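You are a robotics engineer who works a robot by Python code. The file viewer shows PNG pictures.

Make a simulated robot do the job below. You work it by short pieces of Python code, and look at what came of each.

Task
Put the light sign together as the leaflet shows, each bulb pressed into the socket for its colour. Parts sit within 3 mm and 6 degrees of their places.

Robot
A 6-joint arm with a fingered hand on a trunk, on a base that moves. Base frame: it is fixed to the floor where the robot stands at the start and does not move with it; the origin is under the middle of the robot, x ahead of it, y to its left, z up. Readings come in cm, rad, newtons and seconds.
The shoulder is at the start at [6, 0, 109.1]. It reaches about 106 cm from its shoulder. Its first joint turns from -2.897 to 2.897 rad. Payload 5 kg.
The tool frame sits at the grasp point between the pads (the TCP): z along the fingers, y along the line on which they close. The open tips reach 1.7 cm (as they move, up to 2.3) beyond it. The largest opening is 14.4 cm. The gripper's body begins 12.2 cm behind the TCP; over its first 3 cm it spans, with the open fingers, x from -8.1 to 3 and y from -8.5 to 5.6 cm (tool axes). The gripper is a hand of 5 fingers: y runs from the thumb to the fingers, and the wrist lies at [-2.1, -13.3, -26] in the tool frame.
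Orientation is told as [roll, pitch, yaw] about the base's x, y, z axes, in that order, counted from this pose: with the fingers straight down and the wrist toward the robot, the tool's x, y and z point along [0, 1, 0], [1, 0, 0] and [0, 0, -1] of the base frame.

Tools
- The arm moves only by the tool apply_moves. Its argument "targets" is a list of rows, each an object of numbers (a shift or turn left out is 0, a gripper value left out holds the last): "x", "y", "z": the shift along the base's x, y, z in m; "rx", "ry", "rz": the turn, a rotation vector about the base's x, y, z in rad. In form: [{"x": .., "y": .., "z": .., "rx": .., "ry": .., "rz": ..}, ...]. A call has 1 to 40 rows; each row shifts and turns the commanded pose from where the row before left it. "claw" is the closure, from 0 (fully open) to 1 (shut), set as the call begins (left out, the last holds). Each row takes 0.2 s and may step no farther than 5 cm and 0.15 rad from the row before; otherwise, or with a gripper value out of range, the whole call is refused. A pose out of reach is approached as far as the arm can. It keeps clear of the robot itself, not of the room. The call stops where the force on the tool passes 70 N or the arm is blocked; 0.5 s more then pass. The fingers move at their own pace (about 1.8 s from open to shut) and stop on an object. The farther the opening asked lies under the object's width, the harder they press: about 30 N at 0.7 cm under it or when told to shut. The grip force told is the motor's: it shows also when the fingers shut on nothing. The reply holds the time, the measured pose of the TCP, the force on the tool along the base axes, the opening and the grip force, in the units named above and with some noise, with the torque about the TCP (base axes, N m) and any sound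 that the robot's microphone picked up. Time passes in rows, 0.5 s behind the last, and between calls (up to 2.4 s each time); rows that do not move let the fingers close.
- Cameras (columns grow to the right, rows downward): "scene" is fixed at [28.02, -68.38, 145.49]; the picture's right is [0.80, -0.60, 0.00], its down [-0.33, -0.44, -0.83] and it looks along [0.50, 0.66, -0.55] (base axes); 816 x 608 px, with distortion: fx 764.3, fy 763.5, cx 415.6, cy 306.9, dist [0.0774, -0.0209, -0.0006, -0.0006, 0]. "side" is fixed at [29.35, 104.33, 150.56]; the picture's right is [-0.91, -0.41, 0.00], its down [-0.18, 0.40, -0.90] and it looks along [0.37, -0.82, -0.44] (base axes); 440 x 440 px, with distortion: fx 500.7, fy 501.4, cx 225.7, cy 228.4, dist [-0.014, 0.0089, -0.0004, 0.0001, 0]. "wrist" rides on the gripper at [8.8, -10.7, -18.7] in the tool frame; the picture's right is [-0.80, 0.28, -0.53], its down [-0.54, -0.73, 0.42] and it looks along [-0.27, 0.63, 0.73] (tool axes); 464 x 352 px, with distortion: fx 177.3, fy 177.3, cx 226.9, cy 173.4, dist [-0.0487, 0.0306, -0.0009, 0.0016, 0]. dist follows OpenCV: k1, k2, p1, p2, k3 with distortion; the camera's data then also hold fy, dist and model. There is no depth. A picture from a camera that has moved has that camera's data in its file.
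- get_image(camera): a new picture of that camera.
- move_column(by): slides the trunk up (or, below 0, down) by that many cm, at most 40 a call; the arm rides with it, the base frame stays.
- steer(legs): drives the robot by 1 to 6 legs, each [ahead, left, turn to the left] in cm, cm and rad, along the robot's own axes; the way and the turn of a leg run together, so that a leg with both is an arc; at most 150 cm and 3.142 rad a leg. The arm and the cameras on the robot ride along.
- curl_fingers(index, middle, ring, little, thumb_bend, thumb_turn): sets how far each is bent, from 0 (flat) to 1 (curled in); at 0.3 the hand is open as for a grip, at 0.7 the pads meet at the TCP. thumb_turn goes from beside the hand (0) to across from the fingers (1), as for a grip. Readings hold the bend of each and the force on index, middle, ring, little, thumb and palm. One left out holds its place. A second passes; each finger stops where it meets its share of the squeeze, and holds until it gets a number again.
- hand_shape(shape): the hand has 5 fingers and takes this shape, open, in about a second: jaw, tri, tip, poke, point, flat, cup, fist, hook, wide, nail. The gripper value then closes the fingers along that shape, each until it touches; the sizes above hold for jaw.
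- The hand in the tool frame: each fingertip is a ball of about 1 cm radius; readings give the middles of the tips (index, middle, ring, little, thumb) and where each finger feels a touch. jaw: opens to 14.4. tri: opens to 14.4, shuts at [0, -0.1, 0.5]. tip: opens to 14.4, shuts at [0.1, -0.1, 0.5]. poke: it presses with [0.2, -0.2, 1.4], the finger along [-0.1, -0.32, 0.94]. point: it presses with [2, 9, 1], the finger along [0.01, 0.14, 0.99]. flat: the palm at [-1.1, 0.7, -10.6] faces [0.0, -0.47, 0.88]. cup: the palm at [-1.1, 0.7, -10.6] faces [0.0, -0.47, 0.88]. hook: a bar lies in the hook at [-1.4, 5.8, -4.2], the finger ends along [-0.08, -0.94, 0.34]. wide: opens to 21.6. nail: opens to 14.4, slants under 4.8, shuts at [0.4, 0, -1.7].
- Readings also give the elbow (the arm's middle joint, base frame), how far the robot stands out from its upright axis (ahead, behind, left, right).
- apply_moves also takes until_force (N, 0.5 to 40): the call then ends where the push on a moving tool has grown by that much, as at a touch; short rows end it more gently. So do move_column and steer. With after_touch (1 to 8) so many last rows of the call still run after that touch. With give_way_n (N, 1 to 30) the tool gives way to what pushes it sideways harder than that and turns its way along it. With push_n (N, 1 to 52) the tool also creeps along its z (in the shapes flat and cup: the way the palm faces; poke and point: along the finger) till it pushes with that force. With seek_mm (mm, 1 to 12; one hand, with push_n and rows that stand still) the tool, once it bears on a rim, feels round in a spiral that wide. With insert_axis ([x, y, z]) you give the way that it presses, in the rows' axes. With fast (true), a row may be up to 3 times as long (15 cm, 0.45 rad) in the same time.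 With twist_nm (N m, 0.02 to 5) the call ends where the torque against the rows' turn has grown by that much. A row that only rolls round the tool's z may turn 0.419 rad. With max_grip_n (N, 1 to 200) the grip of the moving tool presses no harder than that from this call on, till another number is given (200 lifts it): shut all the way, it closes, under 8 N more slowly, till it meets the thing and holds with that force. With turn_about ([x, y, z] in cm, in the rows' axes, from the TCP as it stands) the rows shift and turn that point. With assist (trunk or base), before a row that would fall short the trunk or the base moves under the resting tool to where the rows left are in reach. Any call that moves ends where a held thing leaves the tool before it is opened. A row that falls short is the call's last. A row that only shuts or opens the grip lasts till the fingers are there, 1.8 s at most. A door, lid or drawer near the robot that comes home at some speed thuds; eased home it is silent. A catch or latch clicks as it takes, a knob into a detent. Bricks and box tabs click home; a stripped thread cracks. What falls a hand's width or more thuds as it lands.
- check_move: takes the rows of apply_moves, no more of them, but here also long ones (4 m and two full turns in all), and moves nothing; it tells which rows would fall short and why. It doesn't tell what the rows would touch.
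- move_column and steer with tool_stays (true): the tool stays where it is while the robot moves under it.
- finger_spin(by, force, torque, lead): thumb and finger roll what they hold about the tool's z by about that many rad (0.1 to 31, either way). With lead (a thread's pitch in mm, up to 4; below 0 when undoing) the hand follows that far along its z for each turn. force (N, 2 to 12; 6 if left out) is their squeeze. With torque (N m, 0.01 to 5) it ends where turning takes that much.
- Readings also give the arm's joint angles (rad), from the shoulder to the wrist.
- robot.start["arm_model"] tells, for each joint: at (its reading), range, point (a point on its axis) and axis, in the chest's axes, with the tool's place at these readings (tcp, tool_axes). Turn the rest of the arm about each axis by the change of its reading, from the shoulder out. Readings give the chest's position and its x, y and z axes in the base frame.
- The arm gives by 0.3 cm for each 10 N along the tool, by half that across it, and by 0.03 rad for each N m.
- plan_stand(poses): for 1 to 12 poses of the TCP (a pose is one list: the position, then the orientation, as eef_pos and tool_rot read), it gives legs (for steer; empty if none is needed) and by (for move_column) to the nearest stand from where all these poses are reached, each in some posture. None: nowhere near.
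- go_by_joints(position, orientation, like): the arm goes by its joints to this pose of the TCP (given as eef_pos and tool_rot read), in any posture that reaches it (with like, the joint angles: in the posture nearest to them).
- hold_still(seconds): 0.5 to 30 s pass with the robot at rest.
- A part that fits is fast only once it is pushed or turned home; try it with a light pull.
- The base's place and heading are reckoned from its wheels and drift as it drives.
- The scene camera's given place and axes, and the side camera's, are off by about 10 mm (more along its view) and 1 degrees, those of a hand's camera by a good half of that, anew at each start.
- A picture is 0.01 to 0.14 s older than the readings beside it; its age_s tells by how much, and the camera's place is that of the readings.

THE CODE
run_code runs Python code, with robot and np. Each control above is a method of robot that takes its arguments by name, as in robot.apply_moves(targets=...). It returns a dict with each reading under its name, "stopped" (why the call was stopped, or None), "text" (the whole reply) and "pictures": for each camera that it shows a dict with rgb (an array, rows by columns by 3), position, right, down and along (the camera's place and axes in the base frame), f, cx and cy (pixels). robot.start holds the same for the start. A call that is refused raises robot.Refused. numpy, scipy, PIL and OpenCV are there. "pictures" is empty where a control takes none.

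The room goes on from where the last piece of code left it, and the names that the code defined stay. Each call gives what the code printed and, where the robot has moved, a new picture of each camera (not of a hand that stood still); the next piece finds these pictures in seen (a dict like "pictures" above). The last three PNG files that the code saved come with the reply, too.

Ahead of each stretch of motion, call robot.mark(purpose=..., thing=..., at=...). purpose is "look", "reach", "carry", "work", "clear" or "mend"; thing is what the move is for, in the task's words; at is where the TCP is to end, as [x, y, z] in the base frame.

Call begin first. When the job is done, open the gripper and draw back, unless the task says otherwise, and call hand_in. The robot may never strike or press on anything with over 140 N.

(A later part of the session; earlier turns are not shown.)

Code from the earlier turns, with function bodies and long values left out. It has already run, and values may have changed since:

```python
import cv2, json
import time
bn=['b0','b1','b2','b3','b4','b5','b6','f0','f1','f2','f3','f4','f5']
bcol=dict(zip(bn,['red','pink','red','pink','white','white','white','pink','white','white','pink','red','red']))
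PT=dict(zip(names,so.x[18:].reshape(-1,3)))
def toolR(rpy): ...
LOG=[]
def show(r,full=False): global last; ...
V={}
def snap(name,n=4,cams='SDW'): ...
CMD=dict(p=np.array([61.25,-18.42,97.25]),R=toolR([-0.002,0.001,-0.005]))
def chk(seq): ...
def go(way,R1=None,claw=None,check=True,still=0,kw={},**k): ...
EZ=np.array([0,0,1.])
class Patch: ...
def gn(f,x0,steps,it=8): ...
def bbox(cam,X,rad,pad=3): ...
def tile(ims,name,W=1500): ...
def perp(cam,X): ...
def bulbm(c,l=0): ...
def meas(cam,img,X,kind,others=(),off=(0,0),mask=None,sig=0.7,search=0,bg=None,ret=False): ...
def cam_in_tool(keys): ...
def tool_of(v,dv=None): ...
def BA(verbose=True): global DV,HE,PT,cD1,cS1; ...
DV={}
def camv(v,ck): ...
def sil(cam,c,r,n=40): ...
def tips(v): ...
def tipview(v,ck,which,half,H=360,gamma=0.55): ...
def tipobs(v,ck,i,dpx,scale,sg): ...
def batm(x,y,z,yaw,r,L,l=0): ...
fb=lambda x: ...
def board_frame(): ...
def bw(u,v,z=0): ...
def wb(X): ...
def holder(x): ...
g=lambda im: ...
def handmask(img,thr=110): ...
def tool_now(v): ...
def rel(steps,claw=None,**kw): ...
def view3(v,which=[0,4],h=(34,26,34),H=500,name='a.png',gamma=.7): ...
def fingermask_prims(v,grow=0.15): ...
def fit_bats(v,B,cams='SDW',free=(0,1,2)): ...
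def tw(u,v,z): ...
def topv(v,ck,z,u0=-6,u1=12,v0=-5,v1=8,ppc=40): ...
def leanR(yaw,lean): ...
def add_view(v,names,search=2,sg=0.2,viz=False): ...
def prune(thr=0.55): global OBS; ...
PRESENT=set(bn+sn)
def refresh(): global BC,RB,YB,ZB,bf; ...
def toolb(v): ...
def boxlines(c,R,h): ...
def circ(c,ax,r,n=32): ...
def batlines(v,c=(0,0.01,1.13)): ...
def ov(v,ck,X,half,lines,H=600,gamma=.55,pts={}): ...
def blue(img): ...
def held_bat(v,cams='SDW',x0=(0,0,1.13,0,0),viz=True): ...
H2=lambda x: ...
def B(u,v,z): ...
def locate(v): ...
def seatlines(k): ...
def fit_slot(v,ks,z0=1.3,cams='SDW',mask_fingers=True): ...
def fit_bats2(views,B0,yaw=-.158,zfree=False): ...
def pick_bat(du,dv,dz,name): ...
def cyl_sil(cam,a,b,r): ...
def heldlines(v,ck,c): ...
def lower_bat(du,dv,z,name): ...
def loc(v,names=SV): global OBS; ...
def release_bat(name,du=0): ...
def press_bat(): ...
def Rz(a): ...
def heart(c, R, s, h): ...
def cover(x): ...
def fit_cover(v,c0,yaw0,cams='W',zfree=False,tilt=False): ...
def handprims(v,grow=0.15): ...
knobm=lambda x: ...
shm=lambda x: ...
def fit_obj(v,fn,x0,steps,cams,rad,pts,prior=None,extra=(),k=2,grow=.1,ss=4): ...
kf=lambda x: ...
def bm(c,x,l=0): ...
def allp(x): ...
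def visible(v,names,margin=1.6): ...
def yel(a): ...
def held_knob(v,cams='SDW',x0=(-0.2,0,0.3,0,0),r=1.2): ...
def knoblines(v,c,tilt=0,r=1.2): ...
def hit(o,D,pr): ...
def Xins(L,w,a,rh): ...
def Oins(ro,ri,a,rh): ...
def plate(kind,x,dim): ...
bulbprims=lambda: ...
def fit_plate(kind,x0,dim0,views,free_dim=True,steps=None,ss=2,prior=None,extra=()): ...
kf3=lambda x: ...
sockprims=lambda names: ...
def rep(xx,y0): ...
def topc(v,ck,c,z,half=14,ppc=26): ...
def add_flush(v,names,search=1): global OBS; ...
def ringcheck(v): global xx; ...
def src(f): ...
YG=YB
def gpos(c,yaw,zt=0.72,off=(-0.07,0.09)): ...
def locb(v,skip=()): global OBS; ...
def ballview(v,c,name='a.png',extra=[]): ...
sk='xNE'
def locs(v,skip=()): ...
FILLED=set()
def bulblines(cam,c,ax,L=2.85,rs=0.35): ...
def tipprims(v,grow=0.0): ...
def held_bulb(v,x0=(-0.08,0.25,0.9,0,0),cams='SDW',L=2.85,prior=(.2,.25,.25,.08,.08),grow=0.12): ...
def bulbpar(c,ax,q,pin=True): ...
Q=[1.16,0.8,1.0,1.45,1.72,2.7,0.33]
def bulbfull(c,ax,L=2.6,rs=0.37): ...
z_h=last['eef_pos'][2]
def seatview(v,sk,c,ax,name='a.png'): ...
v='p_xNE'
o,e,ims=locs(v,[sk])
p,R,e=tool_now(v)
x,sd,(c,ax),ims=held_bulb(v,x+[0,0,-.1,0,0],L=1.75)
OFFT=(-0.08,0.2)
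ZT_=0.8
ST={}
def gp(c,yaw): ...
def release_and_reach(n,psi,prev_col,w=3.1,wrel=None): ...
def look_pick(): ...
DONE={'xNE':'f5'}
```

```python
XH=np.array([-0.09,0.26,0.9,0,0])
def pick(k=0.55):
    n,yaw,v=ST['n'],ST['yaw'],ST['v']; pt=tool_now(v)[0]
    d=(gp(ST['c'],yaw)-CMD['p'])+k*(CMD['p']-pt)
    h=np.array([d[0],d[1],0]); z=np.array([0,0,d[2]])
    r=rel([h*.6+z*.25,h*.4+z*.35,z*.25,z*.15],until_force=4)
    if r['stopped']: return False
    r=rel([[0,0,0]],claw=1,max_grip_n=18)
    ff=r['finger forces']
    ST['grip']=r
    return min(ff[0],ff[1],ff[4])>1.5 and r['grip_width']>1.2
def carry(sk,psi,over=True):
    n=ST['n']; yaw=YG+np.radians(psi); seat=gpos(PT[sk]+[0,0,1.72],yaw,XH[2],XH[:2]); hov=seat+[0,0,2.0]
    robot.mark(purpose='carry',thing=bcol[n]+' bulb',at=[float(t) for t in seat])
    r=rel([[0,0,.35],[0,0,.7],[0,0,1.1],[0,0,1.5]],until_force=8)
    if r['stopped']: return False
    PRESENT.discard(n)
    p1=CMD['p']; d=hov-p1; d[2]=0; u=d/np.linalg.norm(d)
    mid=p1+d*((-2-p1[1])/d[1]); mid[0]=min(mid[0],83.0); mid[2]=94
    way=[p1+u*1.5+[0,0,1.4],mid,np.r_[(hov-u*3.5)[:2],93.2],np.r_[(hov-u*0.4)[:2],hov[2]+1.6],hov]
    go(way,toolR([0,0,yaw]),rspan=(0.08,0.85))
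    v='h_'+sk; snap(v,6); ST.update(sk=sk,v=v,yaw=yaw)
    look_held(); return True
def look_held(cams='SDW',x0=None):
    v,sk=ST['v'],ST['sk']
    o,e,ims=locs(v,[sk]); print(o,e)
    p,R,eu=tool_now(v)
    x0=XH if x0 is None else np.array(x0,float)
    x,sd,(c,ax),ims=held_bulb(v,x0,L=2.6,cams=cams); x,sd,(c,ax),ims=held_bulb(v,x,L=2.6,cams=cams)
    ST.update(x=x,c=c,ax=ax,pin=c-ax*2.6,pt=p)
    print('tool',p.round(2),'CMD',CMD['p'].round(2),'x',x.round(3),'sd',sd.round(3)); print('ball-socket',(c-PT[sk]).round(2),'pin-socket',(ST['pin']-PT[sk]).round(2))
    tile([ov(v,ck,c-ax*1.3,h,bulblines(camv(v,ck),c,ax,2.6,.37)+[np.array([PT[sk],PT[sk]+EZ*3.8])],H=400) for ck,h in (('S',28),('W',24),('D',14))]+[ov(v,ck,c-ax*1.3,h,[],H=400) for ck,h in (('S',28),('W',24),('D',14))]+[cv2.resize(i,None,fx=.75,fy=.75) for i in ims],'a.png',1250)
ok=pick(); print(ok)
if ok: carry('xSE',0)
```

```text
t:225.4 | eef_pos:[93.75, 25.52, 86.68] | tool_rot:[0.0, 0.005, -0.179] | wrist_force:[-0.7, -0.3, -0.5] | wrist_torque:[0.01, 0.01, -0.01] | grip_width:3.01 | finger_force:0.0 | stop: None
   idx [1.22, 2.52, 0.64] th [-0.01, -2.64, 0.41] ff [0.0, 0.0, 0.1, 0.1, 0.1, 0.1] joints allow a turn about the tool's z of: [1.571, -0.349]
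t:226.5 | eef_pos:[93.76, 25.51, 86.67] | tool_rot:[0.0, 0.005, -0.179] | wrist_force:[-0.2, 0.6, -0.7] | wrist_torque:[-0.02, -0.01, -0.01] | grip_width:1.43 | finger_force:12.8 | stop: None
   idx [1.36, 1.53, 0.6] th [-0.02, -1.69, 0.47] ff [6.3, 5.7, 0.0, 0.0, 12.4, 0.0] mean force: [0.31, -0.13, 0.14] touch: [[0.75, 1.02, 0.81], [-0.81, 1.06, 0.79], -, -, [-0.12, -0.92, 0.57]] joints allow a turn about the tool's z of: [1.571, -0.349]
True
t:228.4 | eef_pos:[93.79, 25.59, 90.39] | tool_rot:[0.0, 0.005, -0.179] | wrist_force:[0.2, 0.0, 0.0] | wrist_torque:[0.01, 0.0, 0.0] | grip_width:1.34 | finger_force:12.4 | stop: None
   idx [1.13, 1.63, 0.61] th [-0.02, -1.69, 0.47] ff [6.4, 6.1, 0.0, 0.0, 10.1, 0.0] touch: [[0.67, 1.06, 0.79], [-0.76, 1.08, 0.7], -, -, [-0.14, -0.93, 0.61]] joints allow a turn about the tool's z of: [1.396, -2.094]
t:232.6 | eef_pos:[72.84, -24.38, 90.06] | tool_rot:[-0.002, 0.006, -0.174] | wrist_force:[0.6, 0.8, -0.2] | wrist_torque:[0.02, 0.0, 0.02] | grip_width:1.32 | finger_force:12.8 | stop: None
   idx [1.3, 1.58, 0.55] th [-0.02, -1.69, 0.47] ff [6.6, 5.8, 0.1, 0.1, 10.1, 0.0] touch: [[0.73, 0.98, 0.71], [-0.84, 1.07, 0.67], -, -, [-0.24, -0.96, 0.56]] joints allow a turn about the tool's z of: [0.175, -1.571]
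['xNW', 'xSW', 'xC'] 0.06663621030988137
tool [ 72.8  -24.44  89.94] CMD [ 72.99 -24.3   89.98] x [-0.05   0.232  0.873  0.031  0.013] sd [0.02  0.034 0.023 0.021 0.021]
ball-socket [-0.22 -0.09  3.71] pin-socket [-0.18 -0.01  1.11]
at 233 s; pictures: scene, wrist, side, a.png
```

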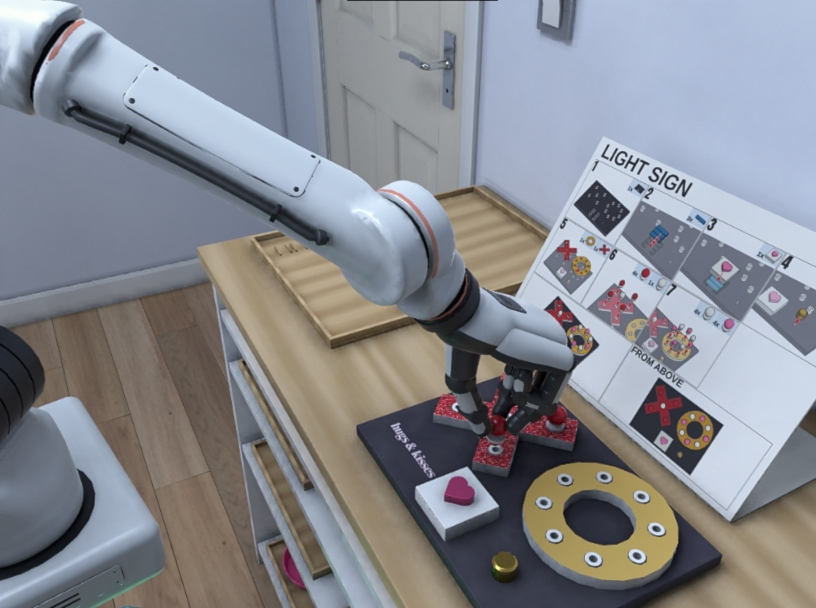

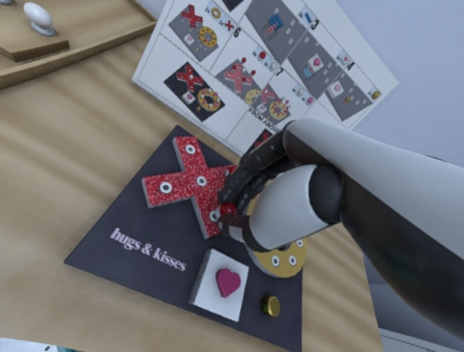

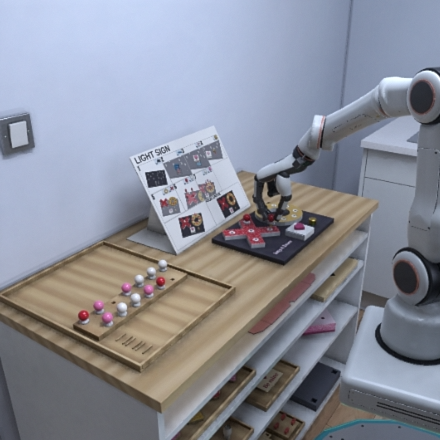

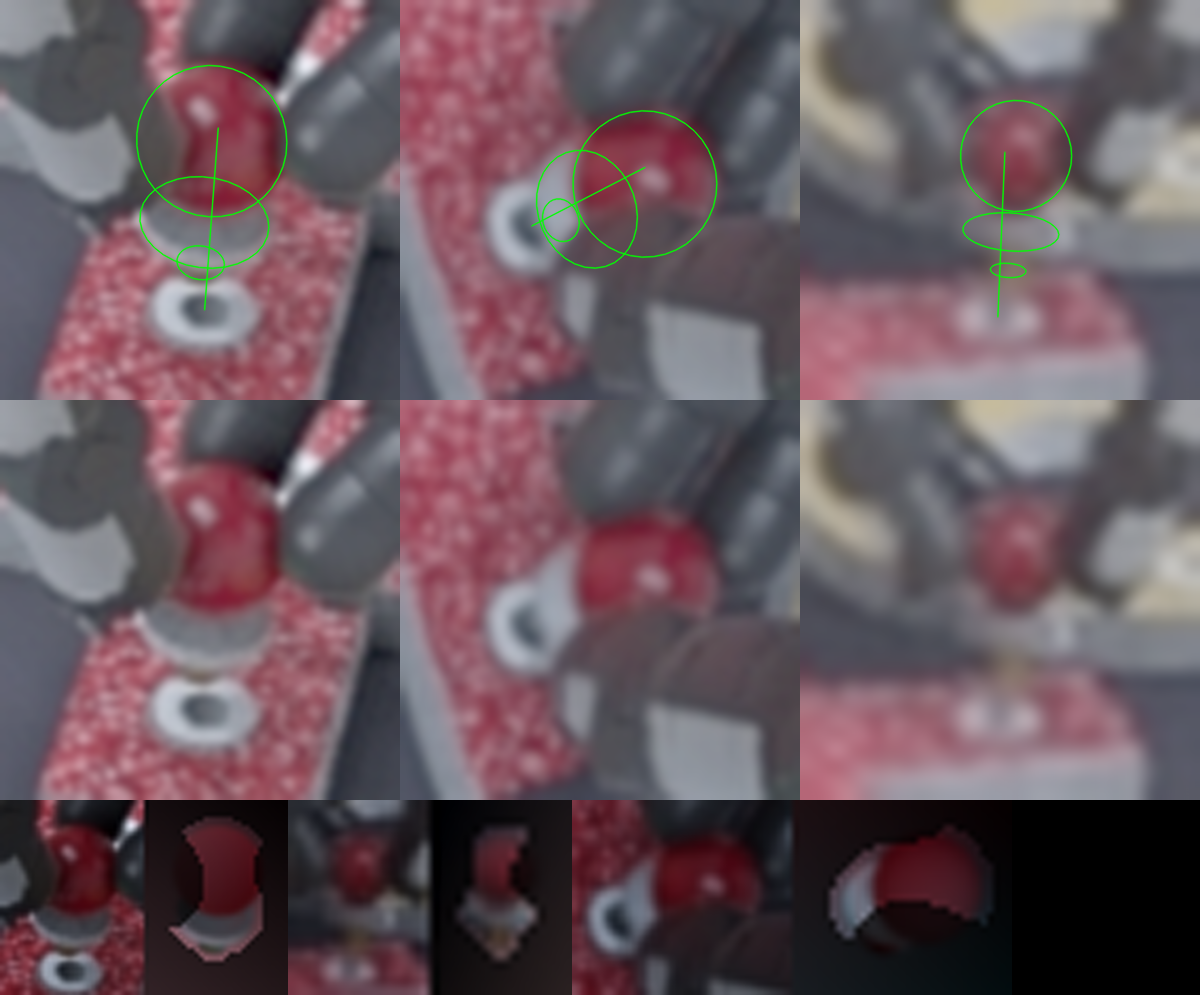

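```python
def insert(dxy=None,auto=True):
    sk,n=ST['sk'],ST['n']
    if dxy is None:
        e=0.65*(ST['pin']-PT[sk])+0.35*(ST['c']-PT[sk]); dxy=-e[:2]-0.2*(CMD['p']-ST['pt'])[:2]
    h=np.r_[dxy,0]; gap=ST['pin'][2]-PT[sk][2]; z=np.array([0,0,-1.]); z0=last['eef_pos'][2]
    print('shift',h.round(2))
    r=rel([h*.7+z*gap*.3,h*.3+z*gap*.3,z*gap*.25,z*(gap*.15+.05),z*.15,z*.15],until_force=4)
    depth=z0-r['eef_pos'][2]-gap; F=np.array(r['wrist_force'])
    print('pin depth',round(depth,2),'force',F)
    if auto and r['stopped'] is None and depth>0.18 and F[2]<4: return press()
    snap('i_'+sk,6); ST['v']='i_'+sk; look_held(x0=ST['x']); return False
def press(nr=7,lim=18):
    sk,n=ST['sk'],ST['n']
    robot.mark(purpose='work',thing=bcol[n]+' bulb',at=[float(t) for t in CMD['p']-[0,0,0.55]])
    r=rel([[0,0,-.2]]*nr,until_force=lim,max_grip_n=24,claw=1)
    v='p_'+sk; snap(v,6); locs(v,[sk])
    x,sd,(c,ax),ims=held_bulb(v,ST['x']+[0,0,-.1,0,0],L=1.75); print('ball over socket',(c-PT[sk]).round(2),'TCP over socket',round(tool_now(v)[0][2]-PT[sk][2],2))
    seatview(v,sk,PT[sk]+[0,0,1.72],EZ)
    ok='snap' in r['text']
    if ok: FILLED.add(sk); DONE[sk]=n
    print('SNAP' if ok else 'no snap'); return ok
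insert()
```

```text
shift [0.15 0.01 0.  ]
t:234.3 | eef_pos:[72.94, -24.31, 88.71] | tool_rot:[-0.002, 0.004, -0.174] | wrist_force:[-0.5, 0.1, 3.3] | wrist_torque:[-0.03, -0.03, 0.05] | grip_width:1.21 | finger_force:17.9 | stop: None
   idx [1.26, 1.47, 0.57] th [-0.02, -1.69, 0.47] ff [8.6, 7.9, 0.0, 0.0, 12.9, 0.0] touch: [[0.67, 0.92, 0.74], [-0.82, 1.02, 0.73], -, -, [-0.2, -0.85, 0.57]] joints allow a turn about the tool's z of: [0.175, -1.571]
pin depth 0.24 force [-0.5  0.1  3.3]
t:235.9 | eef_pos:[72.99, -24.4, 87.9] | tool_rot:[0.0, 0.0, -0.177] | wrist_force:[-1.6, 0.9, 15.7] | wrist_torque:[0.02, -0.02, 0.03] | grip_width:1.28 | finger_force:23.3 | stop: None
   idx [1.35, 1.46, 0.52] th [-0.01, -1.57, 0.32] ff [13.1, 11.7, 0.0, 0.0, 24.9, 0.0] touch: [[0.79, 0.98, 0.68], [-0.83, 1.11, 0.65], -, -, [-0.13, -0.9, 0.64]] joints allow a turn about the tool's z of: [0.175, -1.571] heard: snap
ball over socket [-0.05  0.01  1.79] TCP over socket 2.59
SNAP
at 236 s; pictures: scene, wrist, side, a.png
```

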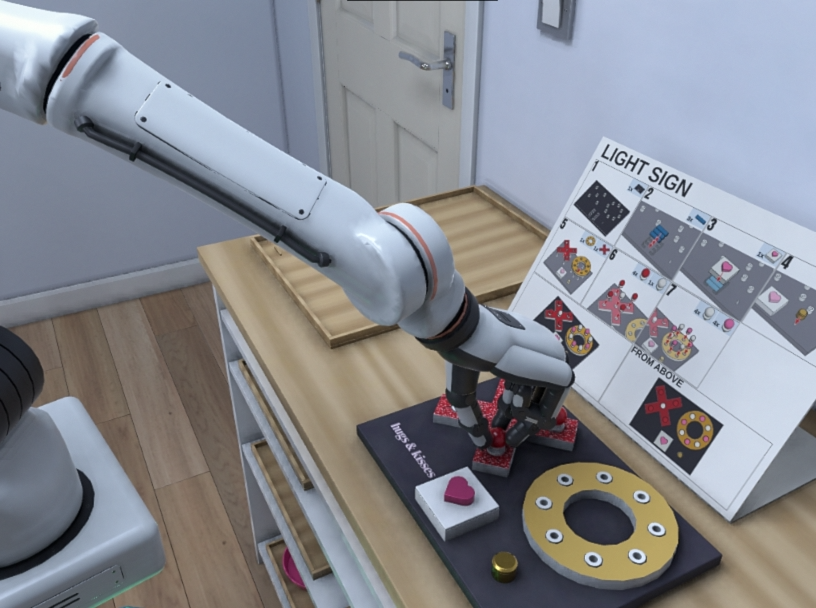

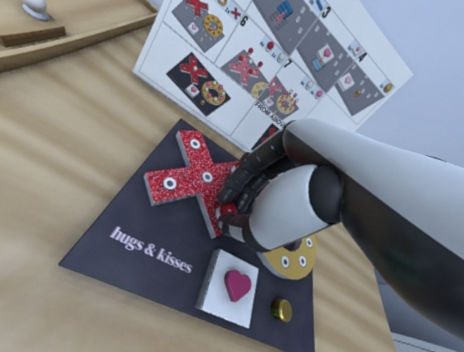

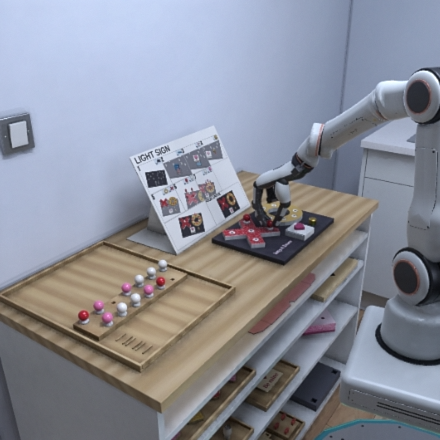

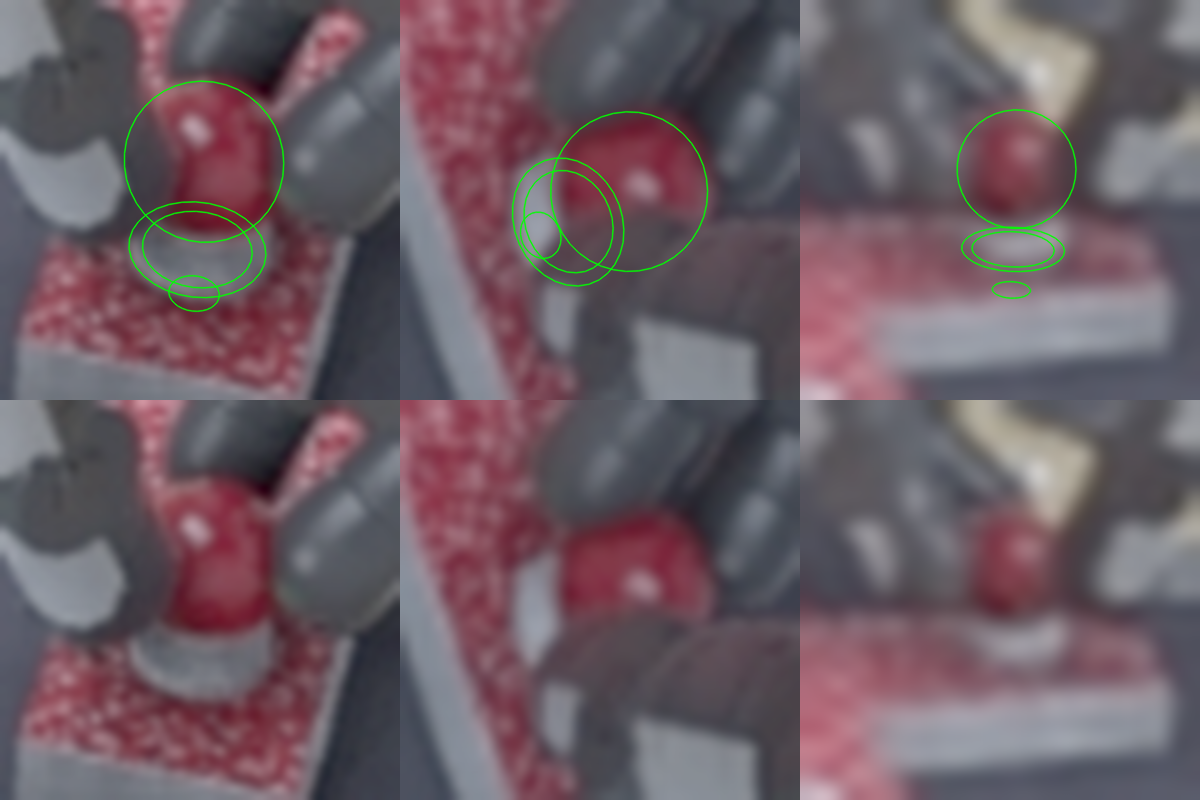

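```python
ZT_=0.72
release_and_reach('b5',0,'red')
```

```text
t:237.2 | eef_pos:[73.02, -24.36, 90.64] | tool_rot:[0.001, 0.003, -0.175] | wrist_force:[-0.8, 0.0, -0.1] | wrist_torque:[0.02, 0.03, 0.01] | grip_width:3.04 | finger_force:0.0 | stop: None
   idx [1.17, 2.52, 0.62] th [0.06, -2.57, 0.44] ff [0.0, 0.0, 0.0, 0.1, 0.0, 0.1] joints allow a turn about the tool's z of: [0.175, -1.571]
t:240.6 | eef_pos:[91.67, 12.23, 88.49] | tool_rot:[0.001, 0.003, -0.175] | wrist_force:[-0.5, 0.7, 0.7] | wrist_torque:[-0.01, 0.0, -0.02] | grip_width:3.12 | finger_force:0.1 | stop: None
   idx [1.17, 2.52, 0.62] th [0.06, -2.57, 0.44] ff [0.0, 0.0, 0.0, 0.0, 0.0, 0.0] joints allow a turn about the tool's z of: [2.094, 0.0]
(['b1', 'b3', 'b4', 'f1', 'f2', 'f3', 'f4'], np.float64(0.510430863124299))
bulb [91.9  12.21 85.71] vs map [-0.04  0.03  0.  ] sd [0.019 0.02 ] tool [91.71 12.23 88.45] [ 0.     0.004 -0.175] move [ 0.01  0.09 -2.02]
at 241 s; pictures: scene, wrist, side, a.png
```

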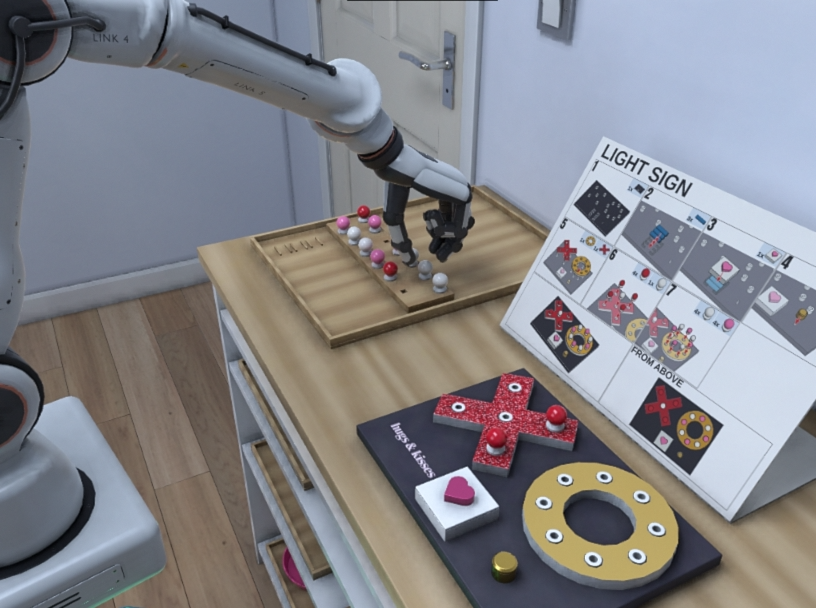

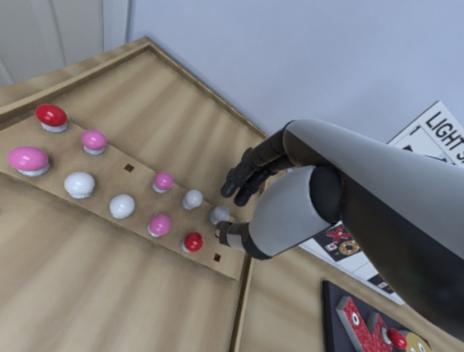

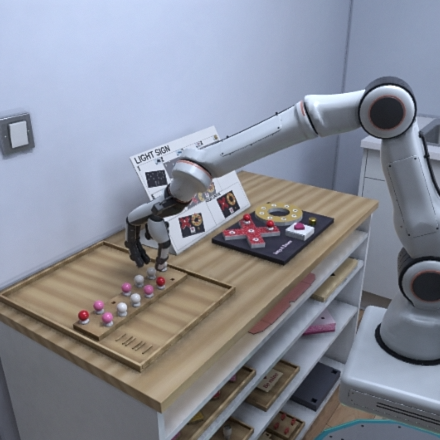

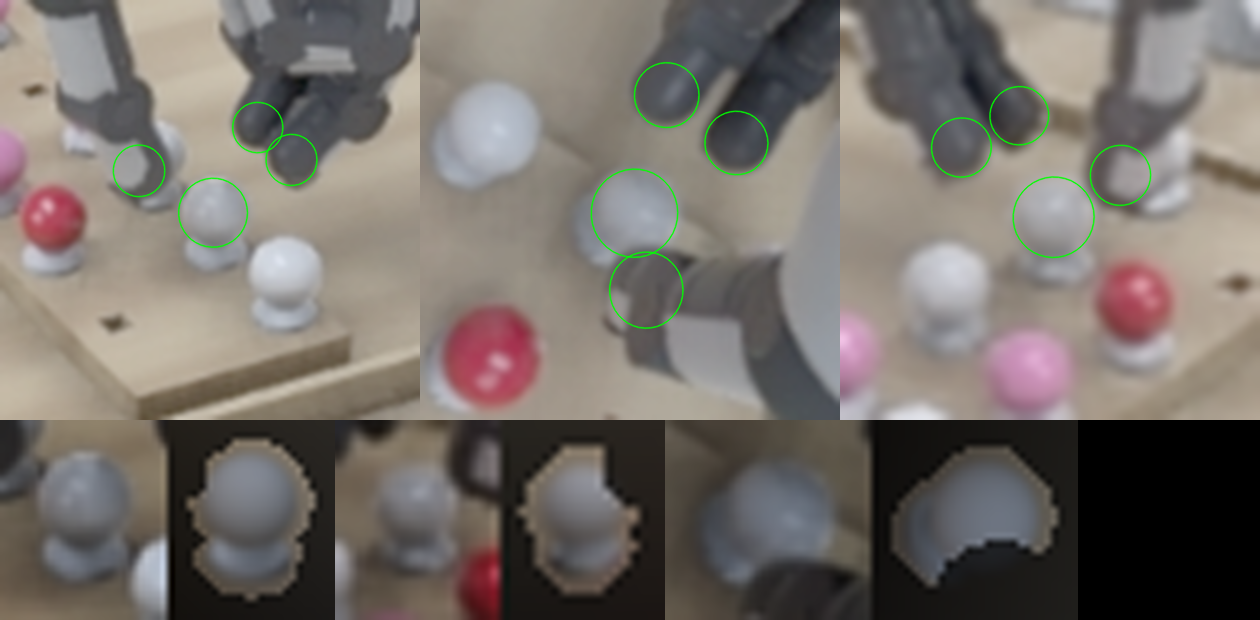

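```python
XH=np.array([-0.07,0.24,0.82,0,0])
ok=pick(0.7); print(ok)
if ok: carry('xC',0)
```

```text
t:241.8 | eef_pos:[91.71, 12.21, 86.31] | tool_rot:[0.001, 0.003, -0.175] | wrist_force:[0.6, 0.3, -0.3] | wrist_torque:[-0.01, 0.01, -0.01] | grip_width:3.12 | finger_force:0.0 | stop: None
   idx [1.17, 2.52, 0.62] th [0.06, -2.57, 0.44] ff [0.0, 0.0, 0.1, 0.0, 0.0, 0.0] joints allow a turn about the tool's z of: [2.094, 0.0]
t:243.3 | eef_pos:[91.69, 12.23, 86.4] | tool_rot:[0.001, 0.002, -0.175] | wrist_force:[1.1, 0.2, 0.4] | wrist_torque:[-0.01, -0.04, 0.01] | grip_width:1.28 | finger_force:13.2 | stop: None
   idx [1.26, 1.56, 0.57] th [-0.08, -1.87, 0.36] ff [5.4, 6.3, 0.1, 0.1, 10.8, 0.1] mean force: [0.67, -0.11, 0.43] touch: [[0.74, 1.11, 0.77], [-0.8, 0.97, 0.74], -, -, [-0.07, -1.15, 0.63]] joints allow a turn about the tool's z of: [2.094, 0.0]
True
t:245.4 | eef_pos:[91.76, 12.4, 90.15] | tool_rot:[0.001, 0.003, -0.175] | wrist_force:[-0.4, -0.1, 0.3] | wrist_torque:[0.05, 0.01, 0.0] | grip_width:1.3 | finger_force:17.6 | stop: None
   idx [1.3, 1.51, 0.53] th [-0.03, -1.76, 0.45] ff [7.4, 9.6, 0.1, 0.0, 15.6, 0.0] touch: [[0.79, 0.99, 0.78], [-0.73, 0.95, 0.68], -, -, [-0.15, -0.97, 0.63]] joints allow a turn about the tool's z of: [2.094, -0.175]
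t:248.7 | eef_pos:[77.82, -21.17, 89.83] | tool_rot:[0.001, 0.003, -0.175] | wrist_force:[0.4, 0.2, 0.3] | wrist_torque:[0.03, 0.0, 0.01] | grip_width:1.09 | finger_force:12.2 | stop: None
   idx [1.33, 1.44, 0.54] th [0.0, -1.87, 0.45] ff [6.6, 7.0, 0.1, 0.0, 11.1, 0.0] touch: [[0.72, 1.0, 0.82], [-0.83, 0.91, 0.76], -, -, [-0.1, -1.01, 0.58]] joints allow a turn about the tool's z of: [0.175, -1.745]
['xNW', 'xSW'] 0.04276935142422104
tool [ 77.75 -21.16  89.91] CMD [ 77.74 -20.98  89.9 ] x [ 0.025 -0.108  0.677 -0.007  0.052] sd [0.023 0.023 0.021 0.021 0.017]
ball-socket [-0.32 -0.02  3.87] pin-socket [-0.2  -0.06  1.27]
at 249 s; pictures: scene, wrist, side, a.png
```

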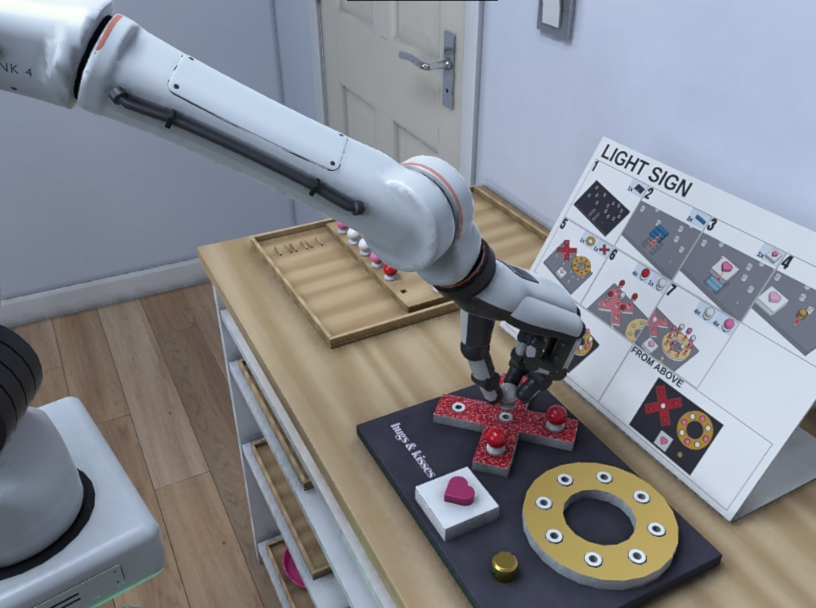

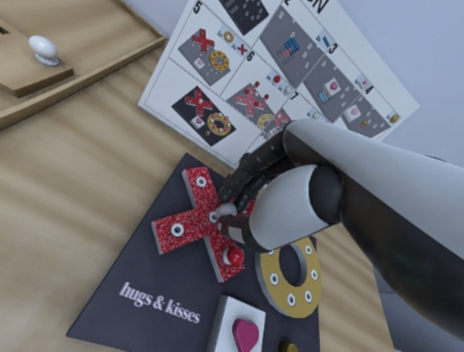

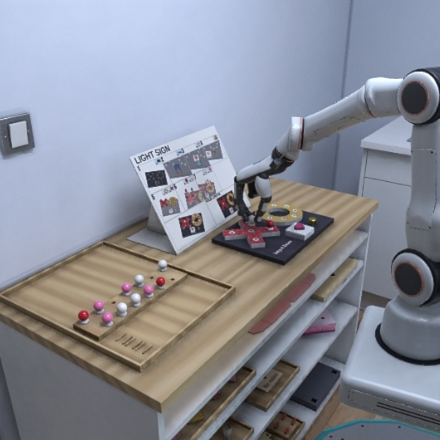

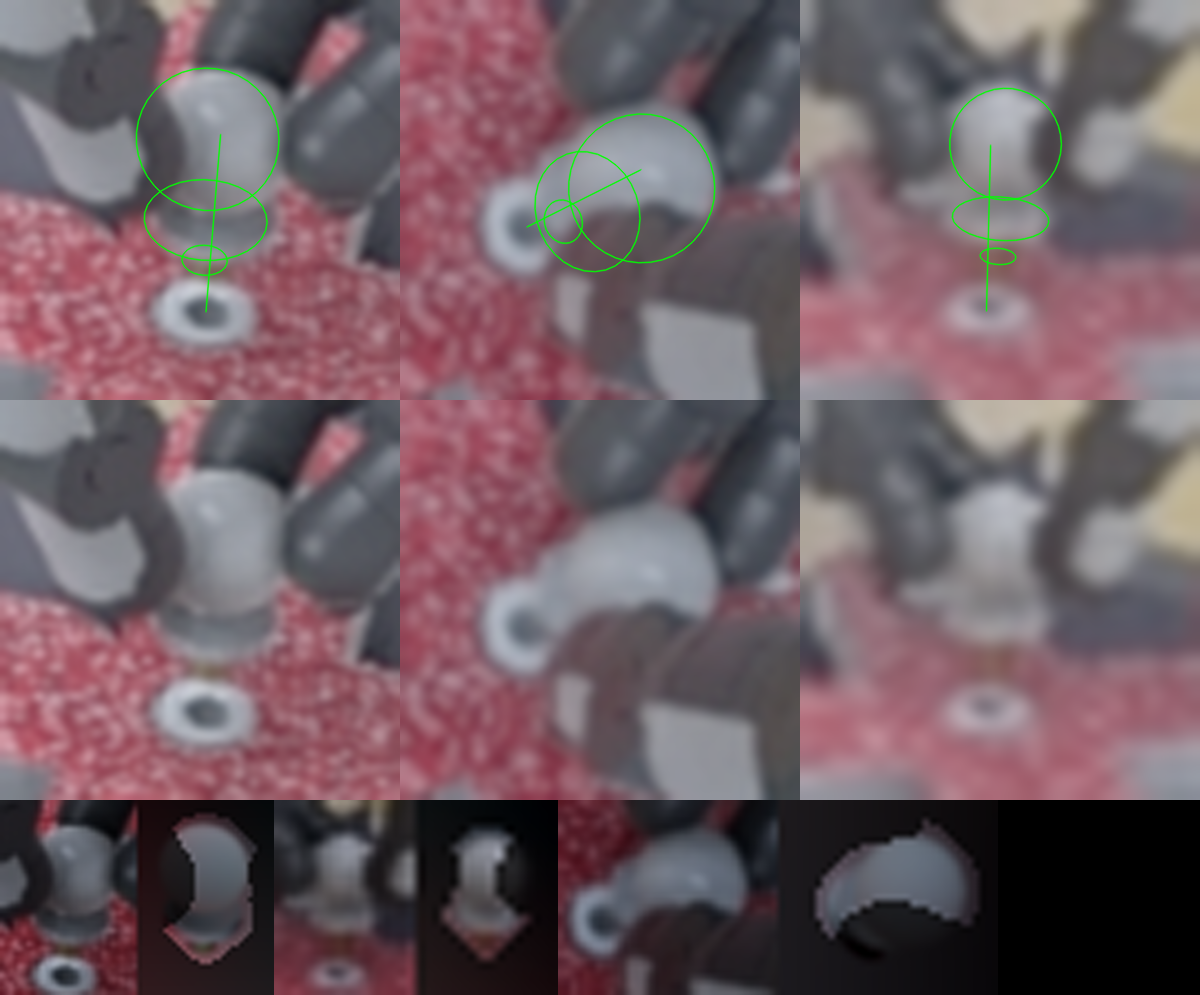

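```python
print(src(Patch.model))
def tipprims2(v,dx,pt,Rt):
    ft=np.array(V[v]['r']['fingertips']); out=[]
    for k,(i,d,r) in enumerate(((0,[0.1,0.72,-0.68],0.85),(1,[-0.1,0.76,-0.64],0.85),(4,[0,-0.5,-0.86],1.05))):
        d=np.array(d)/np.linalg.norm(d); a=Rt@(ft[i]+dx[4*k:4*k+3])+pt; rr=r+dx[4*k+3]
        out+= [(5+k,('sph',a,rr)),(5+k,('sph',a+Rt@d*0.5,rr+.02)),(5+k,('sph',a+Rt@d*1.0,rr+.05)),(5+k,('sph',a+Rt@d*1.6,rr+.08)),(5+k,('sph',a+Rt@d*2.3,rr+.15))]
    return out
def touch_centre(r):
    t=r.get('touch'); 
    try: P3=np.array([t[0],t[1],t[4]],float)
    except Exception: return None
    A=2*(P3[1:,:2]-P3[0,:2]); b=(P3[1:,:2]**2).sum(1)-(P3[0,:2]**2).sum(); c=np.linalg.solve(A,b); return np.r_[c,P3[:,2].mean(),np.linalg.norm(P3[0,:2]-c)]
for r in LOG[-22:]:
    tc=touch_centre(r)
    if tc is not None: print(r['t'],tc.round(2))
```

```text
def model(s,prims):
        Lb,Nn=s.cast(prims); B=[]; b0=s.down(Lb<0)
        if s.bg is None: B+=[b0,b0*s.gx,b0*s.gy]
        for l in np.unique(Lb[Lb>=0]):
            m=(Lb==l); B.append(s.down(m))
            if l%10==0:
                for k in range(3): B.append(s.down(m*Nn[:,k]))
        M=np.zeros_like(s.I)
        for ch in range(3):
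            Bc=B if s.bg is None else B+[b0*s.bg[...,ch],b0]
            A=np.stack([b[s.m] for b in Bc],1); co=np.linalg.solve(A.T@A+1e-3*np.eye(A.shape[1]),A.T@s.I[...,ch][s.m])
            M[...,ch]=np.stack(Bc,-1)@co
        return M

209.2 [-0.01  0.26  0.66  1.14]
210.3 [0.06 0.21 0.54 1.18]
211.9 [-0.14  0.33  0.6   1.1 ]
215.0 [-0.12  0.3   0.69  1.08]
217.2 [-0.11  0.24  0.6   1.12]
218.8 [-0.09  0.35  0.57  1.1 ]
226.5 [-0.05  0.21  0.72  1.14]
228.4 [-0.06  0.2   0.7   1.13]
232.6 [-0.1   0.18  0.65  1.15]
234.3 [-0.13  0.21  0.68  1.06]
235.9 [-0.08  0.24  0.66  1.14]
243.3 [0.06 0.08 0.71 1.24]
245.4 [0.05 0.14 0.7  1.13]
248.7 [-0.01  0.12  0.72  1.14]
at 249 s; pictures: none, as the robot has not moved
```

```python
def held2(v,x0,prior=(.035,.035,.15,.05,.05),cams='SDW',L=2.6):
    pt,Rt=tool_of(v,DV.get(v)); x0=np.array(x0,float)
    def ca(x):
        c=pt+Rt@np.array(x[:3]); ax=-Rt@np.array([x[3],x[4],1]); return c,ax/np.linalg.norm(ax)
    f=lambda x:bulbfull(*ca(x),L=L)+tipprims2(v,x[5:],pt,Rt)
    X0=np.r_[x0,np.zeros(12)]; pr=np.r_[prior,[.12,.12,.12,.08]*3]
    ps=[]; c,ax=ca(x0)
    for ck in cams:
        cam=camv(v,ck); p=Patch(cam,V[v][ck]['rgb'],bbox(cam,[c,c-ax*2.0],1.35),ss=3)
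        p.m&=p.near(bulbfull(c,ax,L=L),2 if ck!='D' else 1); ps.append(p)
    x,e,sd=gn(lambda x:np.concatenate([p.res(f(x)) for p in ps]+[(x-X0)/pr*25]),X0,[.03,.03,.03,.015,.015]+[.04]*12,it=5)
    return x[:5],sd[:5],ca(x),[p.viz(f(x),260) for p in ps]
def touch_prior(k=3):
    t=[touch_centre(r) for r in LOG[-k:]]; t=[a for a in t if a is not None]; w=np.arange(1,len(t)+1)**1.0
    return (np.array(t)*w[:,None]).sum(0)/w.sum()
def look_held(cams='SDW',x0=None,k=2):
    v,sk=ST['v'],ST['sk']
    o,e,ims=locs(v,[sk]); print(o,e)
    p,R,eu=tool_now(v); tc=touch_prior(k); print('touch',tc.round(2))
    x0=np.array([tc[0],tc[1],XH[2],0,0]) if x0 is None else np.array(x0,float)
    x,sd,(c,ax),ims=held2(v,x0,cams=cams)
    ST.update(x=x,c=c,ax=ax,pin=c-ax*2.6,pt=p)
    print('tool',p.round(2),'CMD',CMD['p'].round(2),'x',x.round(3),'sd',sd.round(3)); print('ball-socket',(c-PT[sk]).round(2),'pin-socket',(ST['pin']-PT[sk]).round(2))
    tile([ov(v,ck,c-ax*1.3,h,bulblines(camv(v,ck),c,ax,2.6,.37)+[np.array([PT[sk],PT[sk]+EZ*3.8])],H=400) for ck,h in (('S',28),('W',24),('D',14))]+[ov(v,ck,c-ax*1.3,h,[],H=400) for ck,h in (('S',28),('W',24),('D',14))]+[cv2.resize(i,None,fx=.75,fy=.75) for i in ims],'a.png',1250)
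t0=time.time(); look_held(); print(time.time()-t0)
```

```text
['xNW', 'xSW'] 0.04190469471184838
touch [0.01 0.13 0.71 1.13]
tool [ 77.75 -21.16  89.91] CMD [ 77.74 -20.98  89.9 ] x [0.005 0.096 0.759 0.009 0.005] sd [0.016 0.018 0.018 0.017 0.015]
ball-socket [-0.12 -0.08  3.79] pin-socket [-0.12 -0.06  1.19]
10.917393922805786
at 249 s; pictures: a.png
```

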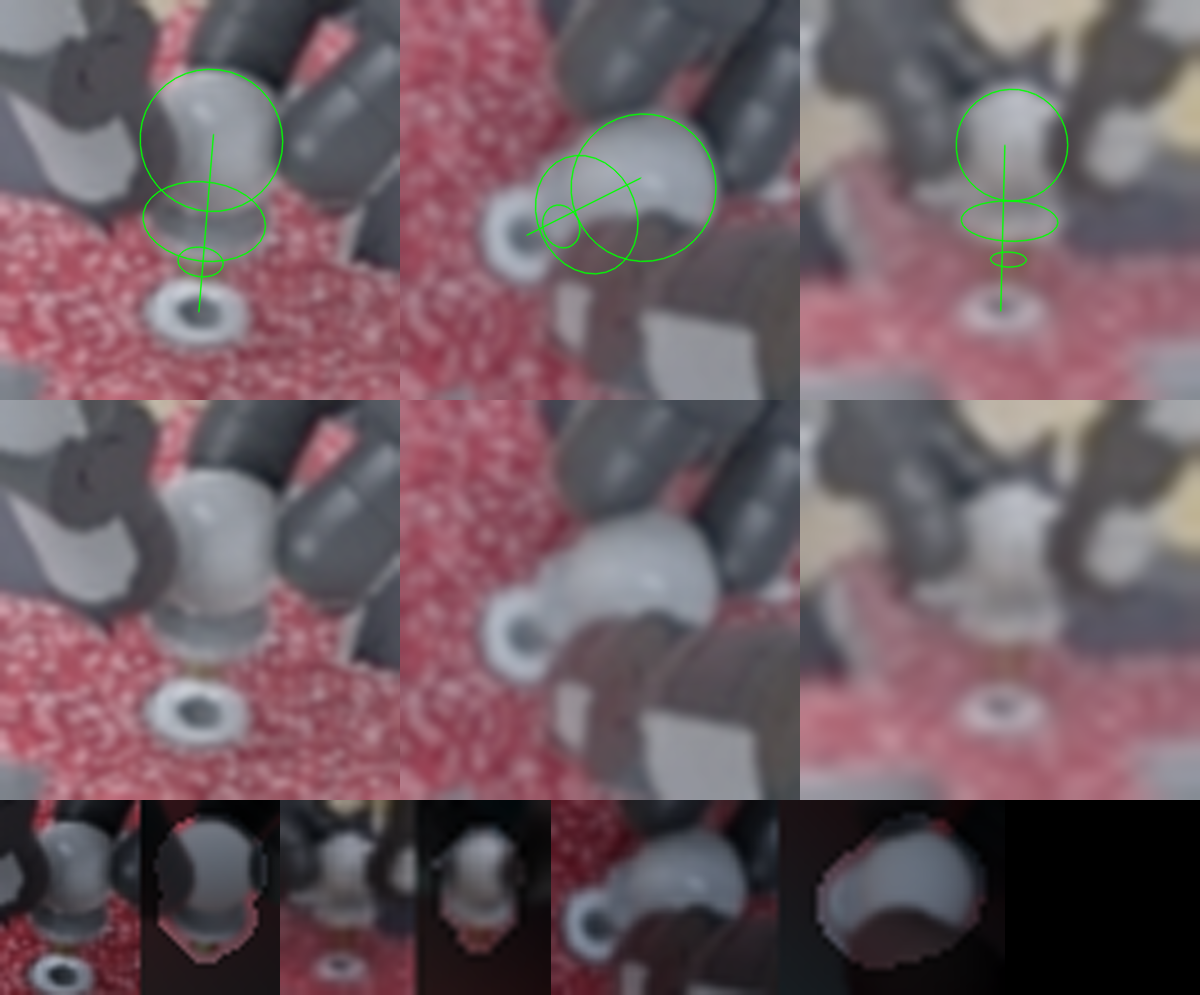

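```python
def press(nr=7,lim=18):
    sk,n=ST['sk'],ST['n']
    robot.mark(purpose='work',thing=bcol[n]+' bulb',at=[float(t) for t in CMD['p']-[0,0,0.55]])
    r=rel([[0,0,-.2]]*nr,until_force=lim,max_grip_n=24,claw=1)
    v='p_'+sk; snap(v,6); locs(v,[sk]); p,R,_=tool_now(v); tc=touch_centre(r)
    print('TCP over socket',round(p[2]-PT[sk][2],2),'ball (touch)',None if tc is None else (p+R@np.r_[tc[:2],ST['x'][2]-.07]-PT[sk]).round(2))
    seatview(v,sk,PT[sk]+[0,0,1.72],EZ)
    ok='snap' in r['text']
    if ok: FILLED.add(sk); DONE[sk]=n
    print('SNAP' if ok else 'no snap'); return ok
insert()
```

```text
shift [0.12 0.03 0.  ]
t:250.4 | eef_pos:[77.7, -21.06, 88.55] | tool_rot:[0.001, 0.002, -0.175] | wrist_force:[0.8, -0.3, 2.5] | wrist_torque:[-0.01, 0.03, -0.01] | grip_width:1.13 | finger_force:17.6 | stop: None
   idx [1.17, 1.52, 0.56] th [0.08, -1.78, 0.38] ff [11.4, 12.7, 0.0, 0.0, 16.0, 0.0] touch: [[0.72, 0.96, 0.78], [-0.69, 1.01, 0.83], -, -, [-0.14, -1.02, 0.51]] joints allow a turn about the tool's z of: [0.0, -1.745]
pin depth 0.09 force [ 0.8 -0.3  2.5]
['xNW', 'xSW'] 0.01548257049373758
touch [-0.01  0.11  0.71  1.13]
tool [ 77.82 -21.1   88.59] CMD [ 77.86 -20.95  88.36] x [0.01  0.091 0.728 0.042 0.008] sd [0.013 0.016 0.016 0.016 0.015]
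ball-socket [-0.06 -0.01  2.5 ] pin-socket [-0.03  0.09 -0.1 ]
at 250 s; pictures: scene, wrist, side, a.png
```

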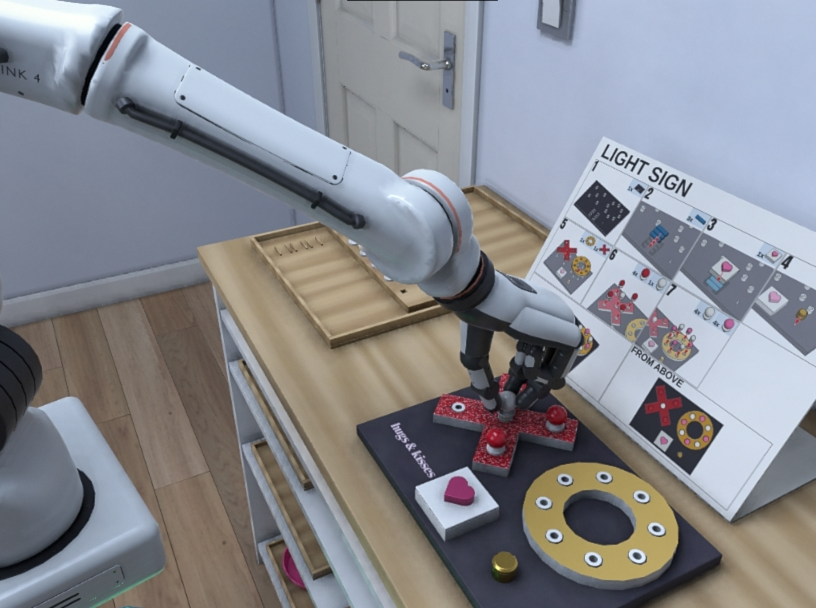

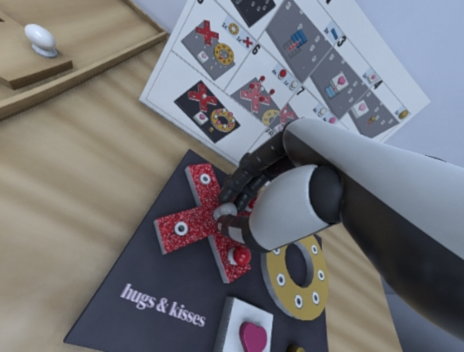

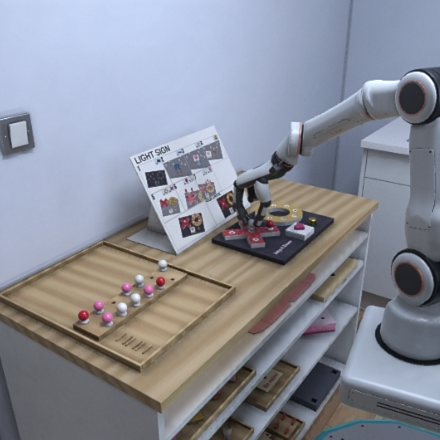

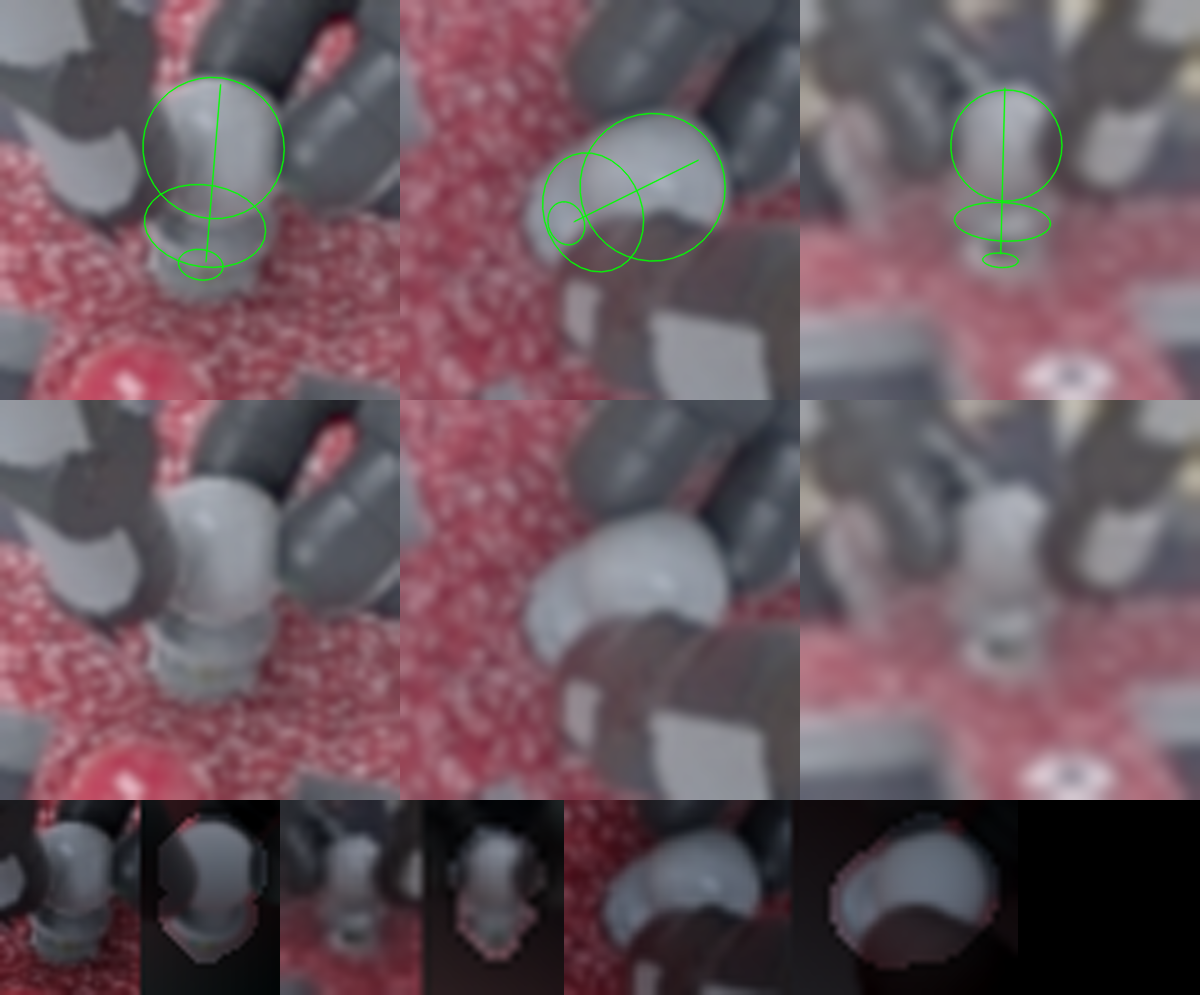

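```python
def press_seek(mm=2,pn=15):
    sk,n=ST['sk'],ST['n']
    robot.mark(purpose='work',thing=bcol[n]+' bulb',at=[float(t) for t in CMD['p']-[0,0,0.55]])
    r=rel([[0,0,0]]*2,push_n=pn,seek_mm=mm,max_grip_n=24,claw=1)
    v='p_'+sk; snap(v,6); locs(v,[sk]); p,R,_=tool_now(v); tc=touch_centre(r)
    print('TCP over socket',round(p[2]-PT[sk][2],2),'ball (touch)',None if tc is None else (p+R@np.r_[tc[:2],ST['x'][2]-.07]-PT[sk]).round(2))
    seatview(v,sk,PT[sk]+[0,0,1.72],EZ)
    ok='heard: snap' in r['text']
    if ok: FILLED.add(sk); DONE[sk]=n
    print('SNAP' if ok else 'no snap'); return ok
press_seek(); print(last['text'])
```

```text
t:255.3 | eef_pos:[77.88, -20.99, 87.94] | tool_rot:[0.005, 0.02, -0.179] | wrist_force:[-1.2, 0.9, 4.5] | wrist_torque:[0.03, 0.0, -0.04] | grip_width:1.28 | finger_force:23.7 | stop: stopped in row 2: it sank and bears again, or is held from two sides; the commanded pose is now the measured one
   idx [1.18, 1.37, 0.51] th [0.0, -1.82, 0.25] ff [11.9, 11.6, 0.1, 0.0, 23.0, 0.0] mean force: [-0.08, 0.45, 6.58] touch: [[0.67, 0.81, 0.76], [-0.9, 0.85, 0.67], -, -, [-0.18, -1.0, 0.56]] joints allow a turn about the tool's z of: [0.0, -1.745] the tool went since the first touch: [0.07, 0.01, -0.53] heard: snap stopped in row 2: it sank and bears again, or is held from two sides; the commanded pose is now the measured one
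TCP over socket 2.5 ball (touch) [-0.04 -0.09  1.84]
SNAP
t: 255.3
eef_pos: [77.88, -20.99, 87.94]
tool_rot: [0.005, 0.02, -0.179]
wrist_force: [-1.2, 0.9, 4.5]
mean force: [-0.08, 0.45, 6.58]
wrist_torque: [0.03, 0.0, -0.04]
grip_width: 1.28
finger_force: 23.7
shape: tri
bend: [0.68, 0.68, 1.0, 1.0, 0.65, 1.0]
finger forces: [11.9, 11.6, 0.1, 0.0, 23.0, 0.0]
fingertips: [[1.18, 1.37, 0.51], [-1.36, 1.49, 0.48], [-3.56, -0.6, -9.32], [-5.29, -0.88, -9.97], [0.0, -1.82, 0.25]]
touch: [[0.67, 0.81, 0.76], [-0.9, 0.85, 0.67], -, -, [-0.18, -1.0, 0.56]]
joint angles: [0.609, 0.108, 0.0, 2.005, 0.387, 0.595, -0.991]
elbow: [34.34, 0.45, 131.7]
joints allow a turn about the tool's z of: [0.0, -1.745]
the tool went since the first touch: [0.07, 0.01, -0.53]
trunk travel left (down, up): [-38.1, 20.9]
robot x, y, heading: [21.98, 5.0, -0.004]
stands out: [63.0, 31.9, 31.9, 35.1]
chest position: [22.18, 4.86, 97.14]
chest axes: [[1.0, -0.0042, -0.0005], [0.0042, 1.0, 0.0002], [0.0005, -0.0002, 1.0]]
heard: snap
stopped in row 2: it sank and bears again, or is held from two sides; the commanded pose is now the measured one
at 255 s; pictures: scene, wrist, side, a.png
```

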